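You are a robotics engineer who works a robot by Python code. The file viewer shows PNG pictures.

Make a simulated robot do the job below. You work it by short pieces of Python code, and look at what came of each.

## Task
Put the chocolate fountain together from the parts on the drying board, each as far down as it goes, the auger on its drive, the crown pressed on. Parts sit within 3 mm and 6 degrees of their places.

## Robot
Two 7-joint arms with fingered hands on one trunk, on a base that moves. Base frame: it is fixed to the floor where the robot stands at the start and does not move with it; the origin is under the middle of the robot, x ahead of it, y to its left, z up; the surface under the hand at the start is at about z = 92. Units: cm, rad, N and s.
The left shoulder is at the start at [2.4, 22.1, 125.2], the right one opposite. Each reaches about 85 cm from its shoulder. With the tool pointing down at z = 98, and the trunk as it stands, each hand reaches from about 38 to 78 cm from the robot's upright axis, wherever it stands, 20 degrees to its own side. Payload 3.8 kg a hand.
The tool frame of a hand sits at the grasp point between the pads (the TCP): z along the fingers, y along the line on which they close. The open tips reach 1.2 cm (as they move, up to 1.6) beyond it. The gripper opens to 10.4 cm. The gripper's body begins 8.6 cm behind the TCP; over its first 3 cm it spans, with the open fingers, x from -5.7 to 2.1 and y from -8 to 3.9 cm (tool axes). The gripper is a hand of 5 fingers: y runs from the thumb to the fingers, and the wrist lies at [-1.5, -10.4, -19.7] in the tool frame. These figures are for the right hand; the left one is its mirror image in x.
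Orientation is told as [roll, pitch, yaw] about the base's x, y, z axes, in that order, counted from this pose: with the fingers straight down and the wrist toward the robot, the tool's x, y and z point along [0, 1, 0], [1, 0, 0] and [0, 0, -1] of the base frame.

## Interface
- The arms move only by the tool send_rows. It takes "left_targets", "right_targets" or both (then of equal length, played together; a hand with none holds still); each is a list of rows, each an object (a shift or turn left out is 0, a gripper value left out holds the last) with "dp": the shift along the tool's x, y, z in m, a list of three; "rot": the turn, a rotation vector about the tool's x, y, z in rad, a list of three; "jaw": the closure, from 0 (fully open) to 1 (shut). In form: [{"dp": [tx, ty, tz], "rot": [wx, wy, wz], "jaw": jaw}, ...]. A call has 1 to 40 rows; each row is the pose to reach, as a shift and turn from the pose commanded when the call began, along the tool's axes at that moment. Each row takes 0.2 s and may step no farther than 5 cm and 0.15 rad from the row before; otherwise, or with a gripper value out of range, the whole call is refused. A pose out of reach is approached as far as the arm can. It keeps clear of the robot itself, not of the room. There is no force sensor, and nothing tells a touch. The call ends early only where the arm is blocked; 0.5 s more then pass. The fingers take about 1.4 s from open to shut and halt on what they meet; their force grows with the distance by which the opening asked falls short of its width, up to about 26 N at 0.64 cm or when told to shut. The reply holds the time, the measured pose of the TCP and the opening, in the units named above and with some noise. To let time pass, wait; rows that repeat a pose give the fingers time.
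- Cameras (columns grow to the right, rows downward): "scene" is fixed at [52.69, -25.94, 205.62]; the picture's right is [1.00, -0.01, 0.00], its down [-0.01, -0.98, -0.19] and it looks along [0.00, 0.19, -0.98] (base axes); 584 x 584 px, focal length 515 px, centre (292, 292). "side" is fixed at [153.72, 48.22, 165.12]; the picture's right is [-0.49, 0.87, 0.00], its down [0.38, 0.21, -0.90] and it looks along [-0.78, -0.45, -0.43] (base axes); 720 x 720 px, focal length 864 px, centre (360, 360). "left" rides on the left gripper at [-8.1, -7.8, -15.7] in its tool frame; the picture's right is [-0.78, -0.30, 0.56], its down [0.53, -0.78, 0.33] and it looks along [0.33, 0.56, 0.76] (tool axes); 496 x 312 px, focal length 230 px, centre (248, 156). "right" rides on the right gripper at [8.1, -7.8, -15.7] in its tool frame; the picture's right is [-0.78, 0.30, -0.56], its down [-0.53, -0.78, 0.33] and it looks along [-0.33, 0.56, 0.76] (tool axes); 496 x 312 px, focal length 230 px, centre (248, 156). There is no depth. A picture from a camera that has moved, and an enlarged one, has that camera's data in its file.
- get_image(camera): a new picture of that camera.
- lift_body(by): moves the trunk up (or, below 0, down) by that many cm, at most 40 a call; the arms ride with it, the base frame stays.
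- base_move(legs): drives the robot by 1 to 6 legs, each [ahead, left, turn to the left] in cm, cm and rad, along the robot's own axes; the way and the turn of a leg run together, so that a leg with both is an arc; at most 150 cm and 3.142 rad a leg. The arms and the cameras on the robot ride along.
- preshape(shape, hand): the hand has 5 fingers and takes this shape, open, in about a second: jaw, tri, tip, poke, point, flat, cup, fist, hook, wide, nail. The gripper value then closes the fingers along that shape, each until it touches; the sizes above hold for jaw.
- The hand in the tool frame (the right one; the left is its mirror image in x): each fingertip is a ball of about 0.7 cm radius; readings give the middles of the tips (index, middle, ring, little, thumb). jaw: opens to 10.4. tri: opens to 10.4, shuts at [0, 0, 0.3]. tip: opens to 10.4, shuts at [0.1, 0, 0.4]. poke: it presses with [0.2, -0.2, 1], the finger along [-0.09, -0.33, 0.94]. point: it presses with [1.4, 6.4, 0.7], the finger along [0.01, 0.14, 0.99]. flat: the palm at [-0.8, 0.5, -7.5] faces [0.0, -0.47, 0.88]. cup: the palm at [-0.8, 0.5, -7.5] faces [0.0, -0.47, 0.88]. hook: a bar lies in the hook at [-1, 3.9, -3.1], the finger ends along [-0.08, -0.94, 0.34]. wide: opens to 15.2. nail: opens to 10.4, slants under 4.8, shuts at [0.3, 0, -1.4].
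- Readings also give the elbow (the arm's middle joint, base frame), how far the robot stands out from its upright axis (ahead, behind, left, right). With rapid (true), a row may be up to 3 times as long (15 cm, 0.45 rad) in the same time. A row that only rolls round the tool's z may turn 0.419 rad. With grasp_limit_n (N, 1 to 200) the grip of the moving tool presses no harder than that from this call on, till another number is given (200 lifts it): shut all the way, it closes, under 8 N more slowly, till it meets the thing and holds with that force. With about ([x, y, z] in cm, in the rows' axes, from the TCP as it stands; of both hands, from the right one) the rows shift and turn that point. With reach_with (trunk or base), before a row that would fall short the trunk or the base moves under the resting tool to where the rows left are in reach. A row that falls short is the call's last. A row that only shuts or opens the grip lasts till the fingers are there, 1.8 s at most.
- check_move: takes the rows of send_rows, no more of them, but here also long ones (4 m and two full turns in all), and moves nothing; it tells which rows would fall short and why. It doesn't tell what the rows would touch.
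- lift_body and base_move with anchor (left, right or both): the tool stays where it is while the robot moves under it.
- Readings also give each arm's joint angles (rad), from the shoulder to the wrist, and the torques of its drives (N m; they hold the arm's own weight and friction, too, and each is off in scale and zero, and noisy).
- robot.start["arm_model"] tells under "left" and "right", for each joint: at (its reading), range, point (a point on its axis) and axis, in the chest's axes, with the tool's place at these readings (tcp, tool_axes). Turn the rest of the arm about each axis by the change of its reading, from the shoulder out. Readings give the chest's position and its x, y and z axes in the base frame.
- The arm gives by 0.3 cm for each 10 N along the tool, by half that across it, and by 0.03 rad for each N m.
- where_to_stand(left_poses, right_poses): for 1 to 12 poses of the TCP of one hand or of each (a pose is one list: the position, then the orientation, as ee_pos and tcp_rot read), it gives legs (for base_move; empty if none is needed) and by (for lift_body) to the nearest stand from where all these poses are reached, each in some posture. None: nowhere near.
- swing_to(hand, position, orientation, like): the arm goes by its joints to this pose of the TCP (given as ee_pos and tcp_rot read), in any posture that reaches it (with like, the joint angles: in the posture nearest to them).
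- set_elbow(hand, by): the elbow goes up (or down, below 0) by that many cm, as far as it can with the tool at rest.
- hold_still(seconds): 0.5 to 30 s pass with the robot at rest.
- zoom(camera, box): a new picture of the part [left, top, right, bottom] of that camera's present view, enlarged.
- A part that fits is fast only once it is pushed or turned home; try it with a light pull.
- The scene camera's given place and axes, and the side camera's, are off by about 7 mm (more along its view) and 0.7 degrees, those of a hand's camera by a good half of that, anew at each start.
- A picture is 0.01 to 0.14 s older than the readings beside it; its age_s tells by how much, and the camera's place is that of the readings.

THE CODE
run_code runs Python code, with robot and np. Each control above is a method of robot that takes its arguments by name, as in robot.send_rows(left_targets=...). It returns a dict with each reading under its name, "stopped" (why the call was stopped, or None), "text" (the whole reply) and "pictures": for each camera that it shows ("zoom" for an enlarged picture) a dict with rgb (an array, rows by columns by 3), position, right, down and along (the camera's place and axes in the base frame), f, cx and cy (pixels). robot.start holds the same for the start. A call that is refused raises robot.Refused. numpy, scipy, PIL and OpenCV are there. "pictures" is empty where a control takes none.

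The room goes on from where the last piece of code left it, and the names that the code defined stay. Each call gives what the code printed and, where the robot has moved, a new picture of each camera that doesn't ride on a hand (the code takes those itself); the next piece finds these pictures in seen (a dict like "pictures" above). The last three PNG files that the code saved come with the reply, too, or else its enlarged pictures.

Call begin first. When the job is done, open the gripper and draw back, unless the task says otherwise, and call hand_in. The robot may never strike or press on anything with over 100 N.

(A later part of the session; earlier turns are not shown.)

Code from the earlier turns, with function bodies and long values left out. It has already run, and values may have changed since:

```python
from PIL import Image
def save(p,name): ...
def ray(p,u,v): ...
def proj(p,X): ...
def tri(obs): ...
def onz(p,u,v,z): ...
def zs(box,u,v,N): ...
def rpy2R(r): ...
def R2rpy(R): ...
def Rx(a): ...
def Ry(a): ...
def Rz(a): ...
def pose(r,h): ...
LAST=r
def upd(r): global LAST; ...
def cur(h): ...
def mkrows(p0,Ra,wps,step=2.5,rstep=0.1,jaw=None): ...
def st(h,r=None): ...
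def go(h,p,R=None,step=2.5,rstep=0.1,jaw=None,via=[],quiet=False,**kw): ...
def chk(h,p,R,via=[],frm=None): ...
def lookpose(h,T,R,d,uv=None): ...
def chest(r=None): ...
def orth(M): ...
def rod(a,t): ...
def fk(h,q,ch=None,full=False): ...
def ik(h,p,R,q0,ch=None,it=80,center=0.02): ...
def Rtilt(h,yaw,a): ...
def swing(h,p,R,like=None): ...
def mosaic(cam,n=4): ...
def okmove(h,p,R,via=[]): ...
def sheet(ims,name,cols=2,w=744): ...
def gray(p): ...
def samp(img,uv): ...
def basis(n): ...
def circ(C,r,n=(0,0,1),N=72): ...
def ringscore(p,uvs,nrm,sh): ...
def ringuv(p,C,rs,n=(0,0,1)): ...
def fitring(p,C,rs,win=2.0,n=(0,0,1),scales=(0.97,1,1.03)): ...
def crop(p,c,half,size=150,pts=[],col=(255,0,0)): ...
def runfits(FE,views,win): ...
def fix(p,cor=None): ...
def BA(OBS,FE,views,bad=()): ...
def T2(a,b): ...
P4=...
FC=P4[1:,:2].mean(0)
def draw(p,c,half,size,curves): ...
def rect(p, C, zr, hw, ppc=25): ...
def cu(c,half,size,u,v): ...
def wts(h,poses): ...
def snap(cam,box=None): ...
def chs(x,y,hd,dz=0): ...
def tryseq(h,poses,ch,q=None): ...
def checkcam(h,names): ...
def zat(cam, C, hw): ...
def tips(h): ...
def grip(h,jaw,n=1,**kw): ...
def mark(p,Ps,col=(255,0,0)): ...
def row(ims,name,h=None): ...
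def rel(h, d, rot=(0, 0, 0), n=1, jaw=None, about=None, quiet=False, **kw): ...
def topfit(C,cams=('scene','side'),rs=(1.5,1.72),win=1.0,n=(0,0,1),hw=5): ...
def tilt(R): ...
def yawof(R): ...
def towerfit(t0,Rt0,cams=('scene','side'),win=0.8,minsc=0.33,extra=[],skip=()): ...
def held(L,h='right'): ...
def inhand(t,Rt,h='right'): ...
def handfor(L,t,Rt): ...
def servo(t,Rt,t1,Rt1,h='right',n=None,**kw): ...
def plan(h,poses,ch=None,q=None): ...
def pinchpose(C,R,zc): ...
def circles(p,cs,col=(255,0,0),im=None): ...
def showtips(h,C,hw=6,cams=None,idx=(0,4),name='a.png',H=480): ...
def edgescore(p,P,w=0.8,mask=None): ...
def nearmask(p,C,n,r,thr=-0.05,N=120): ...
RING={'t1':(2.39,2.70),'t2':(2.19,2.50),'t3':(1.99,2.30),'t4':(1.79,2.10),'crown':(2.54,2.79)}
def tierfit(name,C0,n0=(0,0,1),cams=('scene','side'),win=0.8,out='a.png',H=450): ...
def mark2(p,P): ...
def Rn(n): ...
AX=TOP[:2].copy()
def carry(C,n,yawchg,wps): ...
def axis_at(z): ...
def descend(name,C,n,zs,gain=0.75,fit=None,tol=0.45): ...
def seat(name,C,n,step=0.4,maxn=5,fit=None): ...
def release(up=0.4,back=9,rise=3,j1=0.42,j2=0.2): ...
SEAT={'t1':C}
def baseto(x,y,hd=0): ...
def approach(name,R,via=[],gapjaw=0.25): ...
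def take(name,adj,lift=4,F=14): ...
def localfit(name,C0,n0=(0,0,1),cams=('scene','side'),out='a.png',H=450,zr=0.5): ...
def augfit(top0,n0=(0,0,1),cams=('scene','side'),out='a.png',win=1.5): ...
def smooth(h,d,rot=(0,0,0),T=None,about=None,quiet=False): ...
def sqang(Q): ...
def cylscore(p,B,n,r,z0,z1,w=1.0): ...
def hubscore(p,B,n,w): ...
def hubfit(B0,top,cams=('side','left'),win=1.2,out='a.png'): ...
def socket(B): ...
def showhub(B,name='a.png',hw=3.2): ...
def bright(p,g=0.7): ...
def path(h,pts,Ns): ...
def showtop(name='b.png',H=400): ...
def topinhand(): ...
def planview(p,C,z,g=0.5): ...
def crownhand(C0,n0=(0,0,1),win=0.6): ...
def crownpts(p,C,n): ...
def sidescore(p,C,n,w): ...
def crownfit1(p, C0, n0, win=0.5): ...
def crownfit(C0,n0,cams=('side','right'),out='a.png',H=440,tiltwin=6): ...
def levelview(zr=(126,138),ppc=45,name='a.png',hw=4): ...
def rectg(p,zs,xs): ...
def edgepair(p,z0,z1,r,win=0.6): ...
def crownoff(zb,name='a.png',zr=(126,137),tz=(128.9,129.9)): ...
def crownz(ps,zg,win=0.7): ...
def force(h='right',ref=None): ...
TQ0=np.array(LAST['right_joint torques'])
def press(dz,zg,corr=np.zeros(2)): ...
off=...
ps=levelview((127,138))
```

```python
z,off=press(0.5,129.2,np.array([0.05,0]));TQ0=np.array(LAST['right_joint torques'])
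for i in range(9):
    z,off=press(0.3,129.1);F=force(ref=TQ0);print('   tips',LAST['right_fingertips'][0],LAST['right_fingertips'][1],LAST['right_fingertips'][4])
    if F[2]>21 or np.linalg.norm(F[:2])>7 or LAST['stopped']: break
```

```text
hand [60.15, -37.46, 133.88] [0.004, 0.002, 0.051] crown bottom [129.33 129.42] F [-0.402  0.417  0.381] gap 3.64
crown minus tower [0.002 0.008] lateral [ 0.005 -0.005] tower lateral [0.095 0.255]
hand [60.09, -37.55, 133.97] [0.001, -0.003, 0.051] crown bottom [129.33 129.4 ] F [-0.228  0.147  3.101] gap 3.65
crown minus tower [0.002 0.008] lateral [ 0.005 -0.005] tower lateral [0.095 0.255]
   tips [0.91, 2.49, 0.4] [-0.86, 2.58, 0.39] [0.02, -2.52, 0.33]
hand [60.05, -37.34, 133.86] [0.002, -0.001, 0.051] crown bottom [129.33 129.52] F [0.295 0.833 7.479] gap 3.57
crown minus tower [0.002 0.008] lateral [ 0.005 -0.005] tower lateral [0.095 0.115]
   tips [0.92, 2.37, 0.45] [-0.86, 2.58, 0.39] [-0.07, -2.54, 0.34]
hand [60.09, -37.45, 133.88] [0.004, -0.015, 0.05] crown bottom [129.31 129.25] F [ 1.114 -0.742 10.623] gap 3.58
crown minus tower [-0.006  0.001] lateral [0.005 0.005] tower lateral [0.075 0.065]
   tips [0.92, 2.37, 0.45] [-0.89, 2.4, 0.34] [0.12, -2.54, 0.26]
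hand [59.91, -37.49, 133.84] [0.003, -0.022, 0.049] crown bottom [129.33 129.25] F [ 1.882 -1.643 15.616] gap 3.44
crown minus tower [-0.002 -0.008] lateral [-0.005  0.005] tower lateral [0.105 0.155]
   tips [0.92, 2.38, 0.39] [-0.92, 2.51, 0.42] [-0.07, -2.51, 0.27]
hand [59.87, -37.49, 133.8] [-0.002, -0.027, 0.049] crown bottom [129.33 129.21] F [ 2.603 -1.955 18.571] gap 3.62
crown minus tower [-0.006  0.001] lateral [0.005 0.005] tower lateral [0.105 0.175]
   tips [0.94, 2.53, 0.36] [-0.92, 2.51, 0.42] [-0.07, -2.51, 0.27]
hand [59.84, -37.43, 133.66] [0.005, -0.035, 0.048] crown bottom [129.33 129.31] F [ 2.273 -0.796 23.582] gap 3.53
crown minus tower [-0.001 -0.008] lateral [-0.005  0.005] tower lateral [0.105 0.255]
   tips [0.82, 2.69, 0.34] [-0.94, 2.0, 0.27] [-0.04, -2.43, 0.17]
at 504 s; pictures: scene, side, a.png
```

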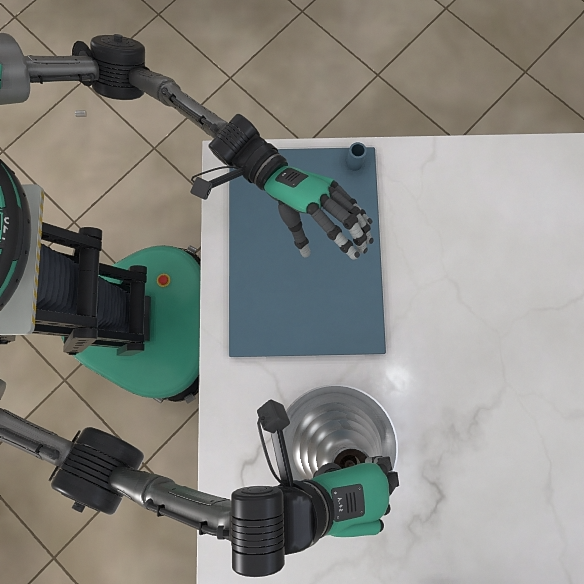

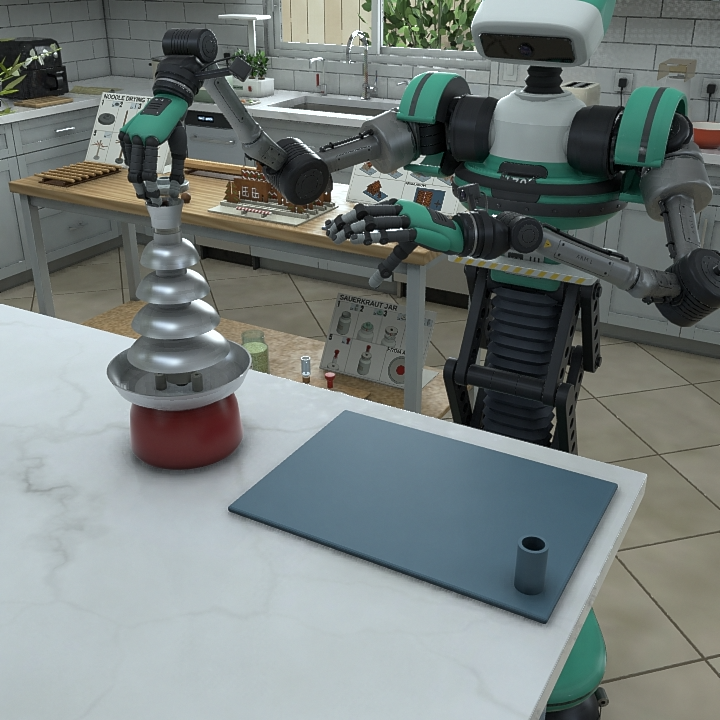

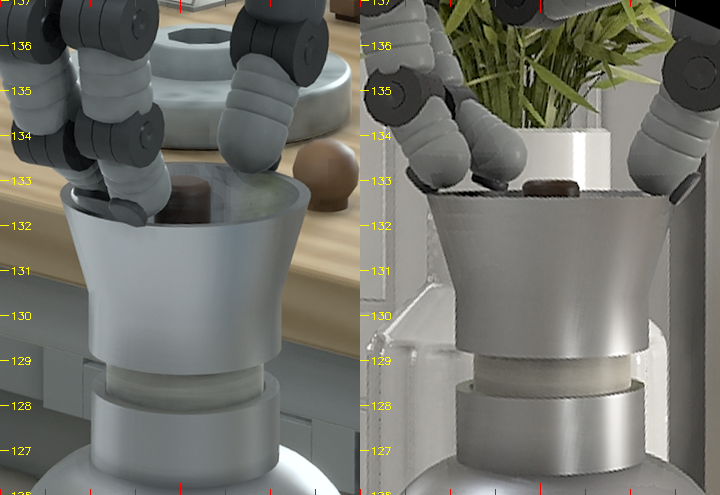

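```python
rel('right',[0,0,2.9],n=6);grip('right',0.33,2)
p,_=cur('right');rel('right',np.r_[AX-p[:2]+[0.03,-0.05],131.95-p[2]],n=4)
rel('right',[0,0,0.15],n=1,quiet=True);upd(robot.hold_still(seconds=0.5));TQ0=np.array(LAST['right_joint torques'])
grip('right',0.42,2);grip('right',1.0,3,grasp_limit_n=7);grip('right',1.0,2,grasp_limit_n=12);print(force(ref=TQ0))
def tierz():
    p=zat('side',np.r_[AX,127],5);D=np.linalg.norm(p['position'][:2]-AX);zc=p['position'][2]
    zs=np.arange(123.4,124.7,0.01);im,a=rectg(p,zc+(zs-zc)*D/(D-4.39),np.linspace(-0.3,0.6,12));g=np.linalg.norm(im[4:]-im[:-4],axis=-1).mean(1);return zs[2:-2][g.argmax()]
print('tier4 rim',tierz())
for i in range(5):
    z,off=press(-0.14,129.5);F=force(ref=TQ0);tz=tierz();print('   tier4 rim',tz)
    if F[2]<-3 or z[0]>129.5: break
```

```text
right pos [60.34, -37.4, 135.02] rpy [0.006, 0.001, 0.049] gap 3.52 q [1.33, 0.476, -0.197, 1.127, 0.538, -1.775, -0.066] elb [25.94, -36.96, 132.08] stopped None
gap 6.87 tips [[0.91, 4.16, 0.29], [-0.93, 4.19, 0.38], [-2.51, -0.78, -5.49], [-3.61, -0.85, -6.21], [-0.01, -4.26, 0.24]] None
right pos [60.1, -37.57, 132.05] rpy [0.006, 0.001, 0.049] gap 6.87 q [1.225, 0.494, -0.173, 1.211, 0.55, -1.752, -0.052] elb [25.48, -37.33, 129.49] stopped None
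gap 6.03 tips [[0.75, 3.81, 0.43], [-0.94, 3.67, 0.36], [-2.51, -0.78, -5.49], [-3.61, -0.85, -6.21], [0.0, -3.72, 0.33]] None
gap 4.38 tips [[0.87, 2.95, 0.43], [-0.91, 2.8, 0.4], [-2.5, -0.58, -6.53], [-3.64, -0.59, -7.06], [-0.02, -3.28, 0.34]] None
gap 4.18 tips [[0.87, 2.95, 0.43], [-0.77, 2.75, 0.34], [-2.52, -0.48, -6.52], [-3.66, -0.58, -7.04], [-0.06, -3.11, 0.31]] None
[-0.76   0.334 -2.852]
tier4 rim 123.87000000000025
hand [60.12, -37.57, 132.07] [0.008, 0.003, 0.049] crown bottom [129.39 129.41] F [-0.748  0.238 -4.655] gap 4.15
crown minus tower [-0.006  0.001] lateral [0.005 0.005] tower lateral [0.045 0.375]
   tier4 rim 123.92000000000027
at 515 s; pictures: scene, side, a.png
```

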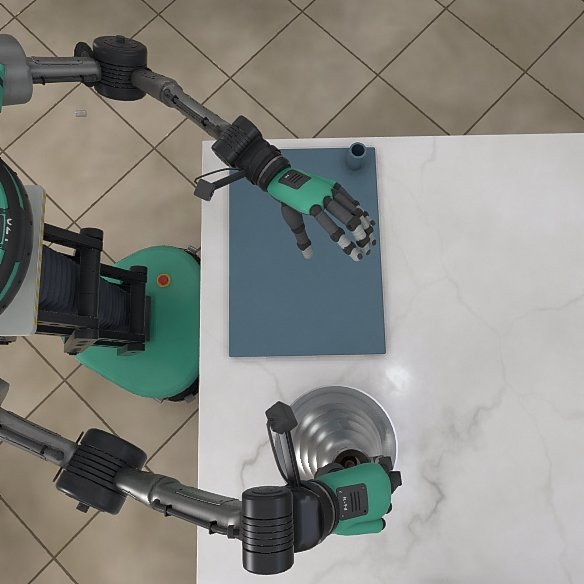

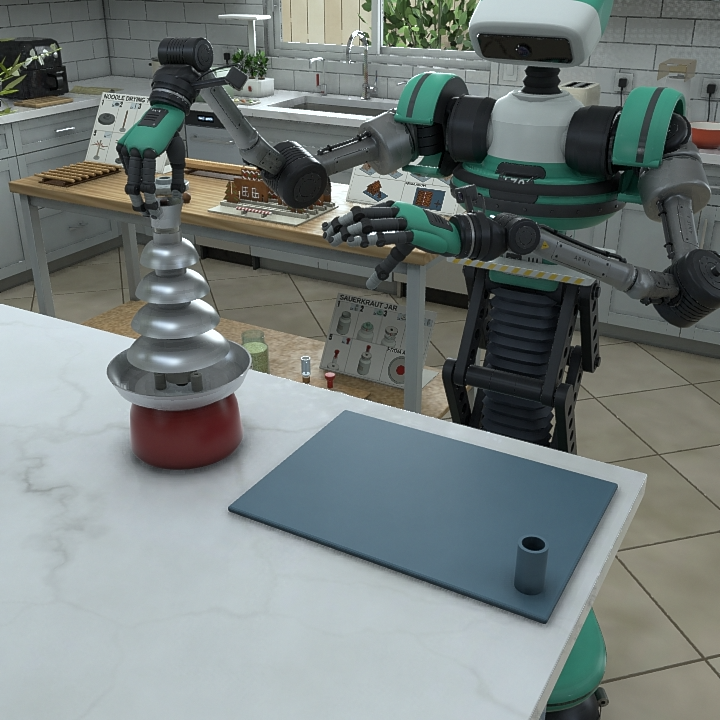

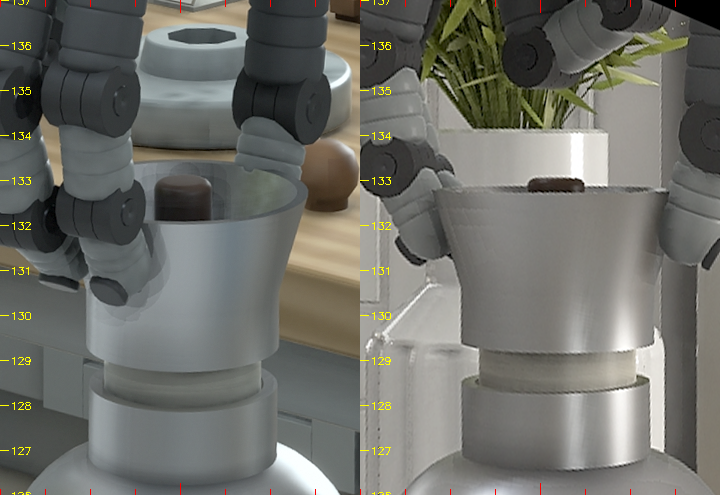

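```python
z,off=press(0.5,129.3);print(tierz())
rel('right',[0,0,0.15],n=1,quiet=True);grip('right',0.45,2);grip('right',0.15,1)
rel('right',[0,0,6],n=6);
go('right',[46,-38,141],Rtilt('right',-25,35),jaw=0.0);go('right',[38,-40,138],Rtilt('right',-25,45))
upd(robot.preshape(shape='jaw',hand='right'))
upd(robot.hold_still(seconds=3))
ps=levelview((106,135),ppc=24,hw=9,name='b.png');ps=levelview((126,137),name=None);print('crown bottom',crownz(ps,129.3))
print('crown top',topfit(np.r_[AX,132.74],rs=RING['crown'],win=0.4)[0])
print('auger',augfit(np.r_[AX,132.97],win=0.3,out=None or 'c.png'))
for nme in ('t1','t2','t3','t4'): localfit(nme,SEAT[nme],cams=('side','left'),out=None,zr=0.3)
Image.fromarray(np.hstack([rect(zat('side',np.r_[FC,105],6.5),P4[k],(101,107),2,70) for k in (3,1)])).save('a.png')
```

```text
hand [59.97, -37.44, 132.12] [0.006, -0.002, 0.049] crown bottom [129.36 129.28] F [-0.739 -1.097  2.756] gap 4.12
crown minus tower [-0.006  0.001] lateral [0.005 0.005] tower lateral [0.165 0.175]
123.89000000000026
gap 5.75 tips [[0.88, 3.5, 0.38], [-0.87, 3.59, 0.47], [-2.48, -0.74, -5.76], [-3.6, -0.92, -6.33], [-0.02, -3.6, 0.21]] None
gap 9.02 tips [[0.91, 5.06, 0.45], [-0.91, 5.09, 0.49], [-2.46, -0.74, -5.66], [-3.61, -0.86, -6.21], [-0.01, -5.3, 0.22]] None
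right pos [60.16, -37.62, 138.07] rpy [0.005, 0.002, 0.049] gap 9.03 q [1.421, 0.466, -0.213, 1.063, 0.529, -1.803, -0.08] elb [26.69, -36.52, 134.33] stopped None
right pos [45.87, -37.71, 141.08] rpy [0.613, 0.001, -0.433] gap 9.65 q [0.953, 0.766, 0.171, 1.826, 0.983, -1.955, 0.85] elb [18.77, -44.8, 125.87] stopped None
  err [-0.13  0.29  0.08] 0.0041
right pos [37.91, -40.21, 138.04] rpy [0.786, -0.003, -0.442] gap 9.65 q [0.447, 0.85, 0.651, 2.073, 1.285, -1.852, 0.935] elb [10.22, -47.19, 120.27] stopped None
  err [-0.09 -0.21  0.04] 0.0064
crown bottom [129.34 129.29]
crown top (array([ 60.11 , -37.318, 132.728]), array([0.038, 0.038]))
auger (array([ 60.07 , -37.367, 132.964]), array([0.041, 0.041]))
t1 collar top [ 60.057 -37.384 113.465] tilt [0.124 0.275] score 1.05
t2 collar top [ 59.976 -37.351 118.426] tilt [-0.457  0.907] score 1.12
t3 collar top [ 59.936 -37.402 123.463] tilt [-1.009  0.13 ] score 1.28
t4 collar top [ 60.018 -37.344 128.447] tilt [0.308 0.772] score 1.7
at 543 s; pictures: scene, side, b.png, c.png, a.png
```

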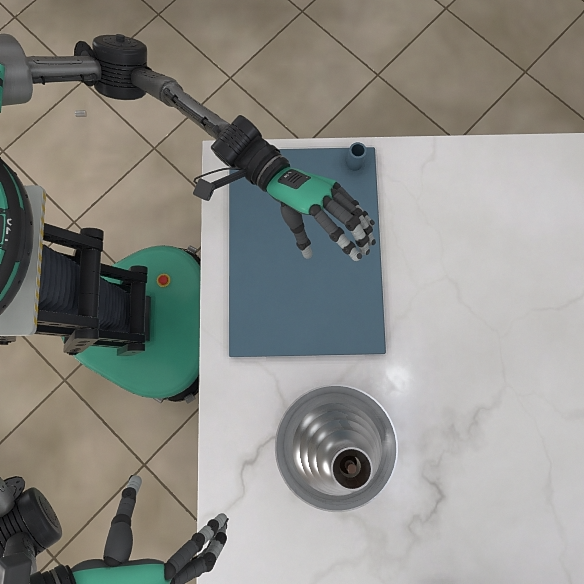

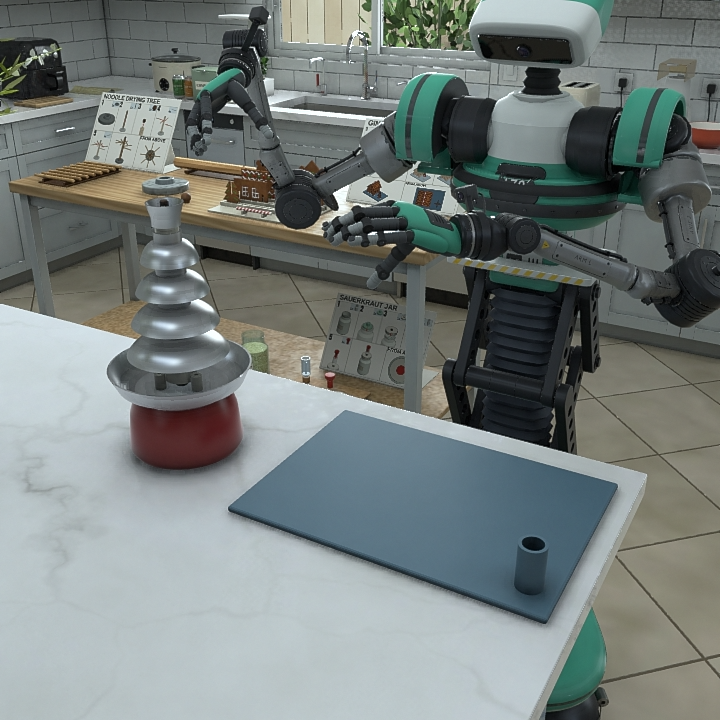

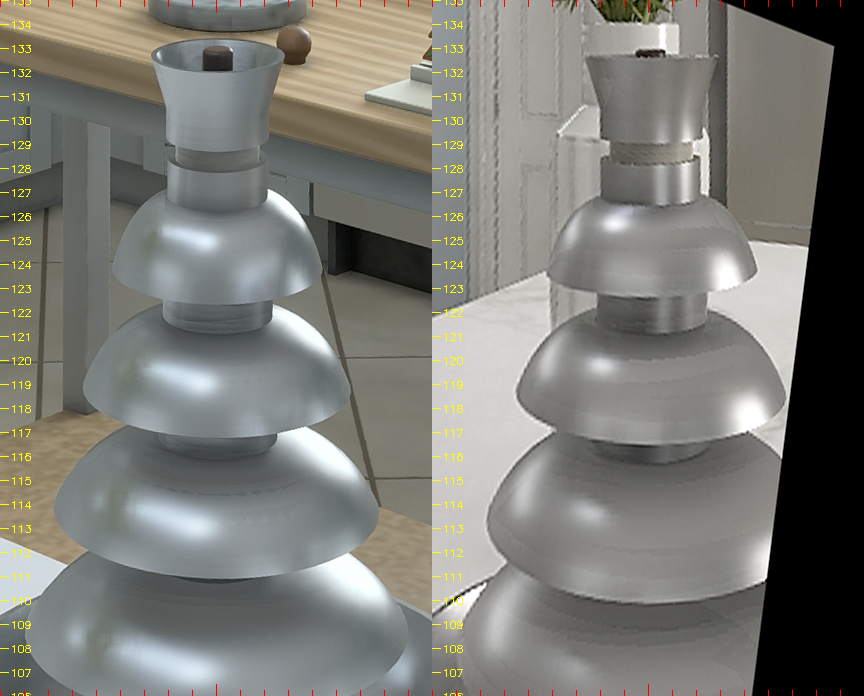

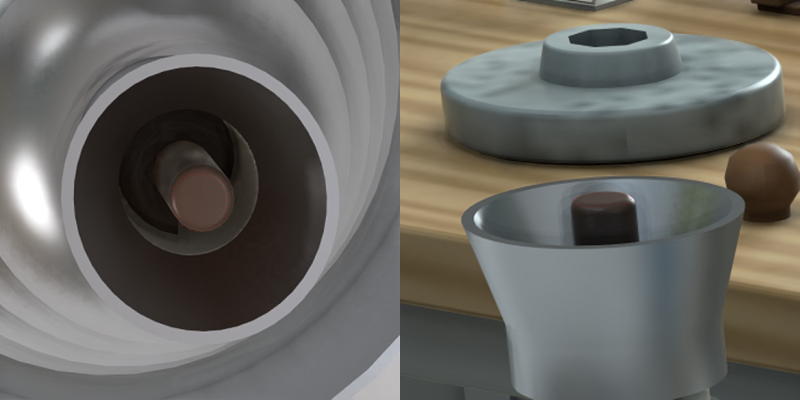

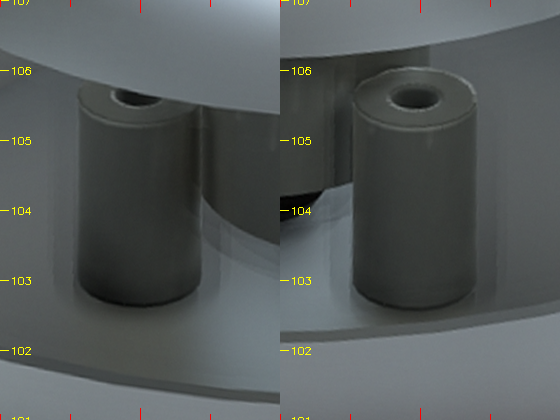

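```python
pL,RL=np.array([44,22,134.]),rpy2R((-0.4,-0.5,-0.6))
if okmove('left',pL,RL): go('left',pL,RL)
upd(robot.hold_still(seconds=2));print(LAST['left_finger_gap'],LAST['right_finger_gap'])
print('crown top',topfit(np.r_[AX,132.74],rs=RING['crown'],win=0.4)[0])
save(zat('side',np.r_[AX,113],24),'a.png')
```

```text
left pos [43.93, 21.96, 133.96] rpy [-0.4, -0.494, -0.592] gap 10.38 q [0.702, 1.473, -0.391, 1.927, 2.272, -0.855, -0.304] elb [4.67, 49.16, 134.25] stopped None
  err [-0.07 -0.04 -0.04] 0.01
10.38 9.65
crown top (array([ 60.11 , -37.318, 132.728]), array([0.038, 0.038]))
at 553 s; pictures: scene, side, a.png
```

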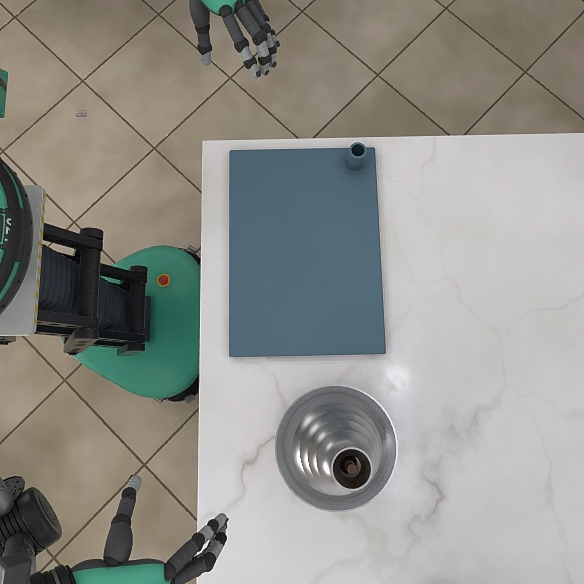

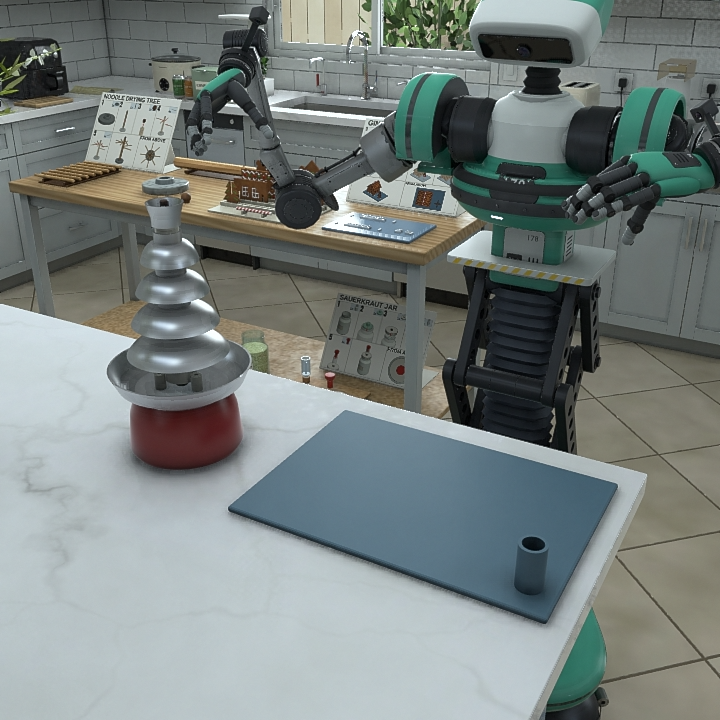

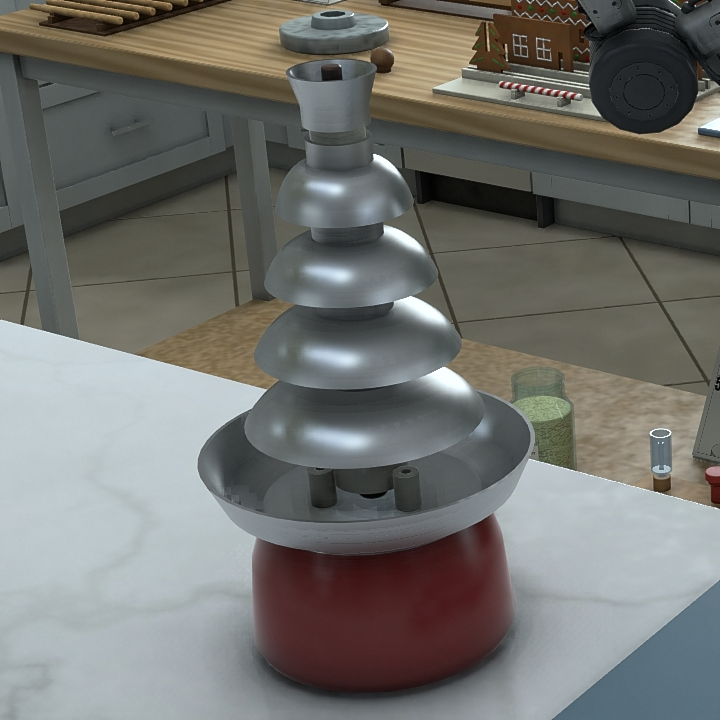

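Request:
hand_in()

```text
Handed in.
```

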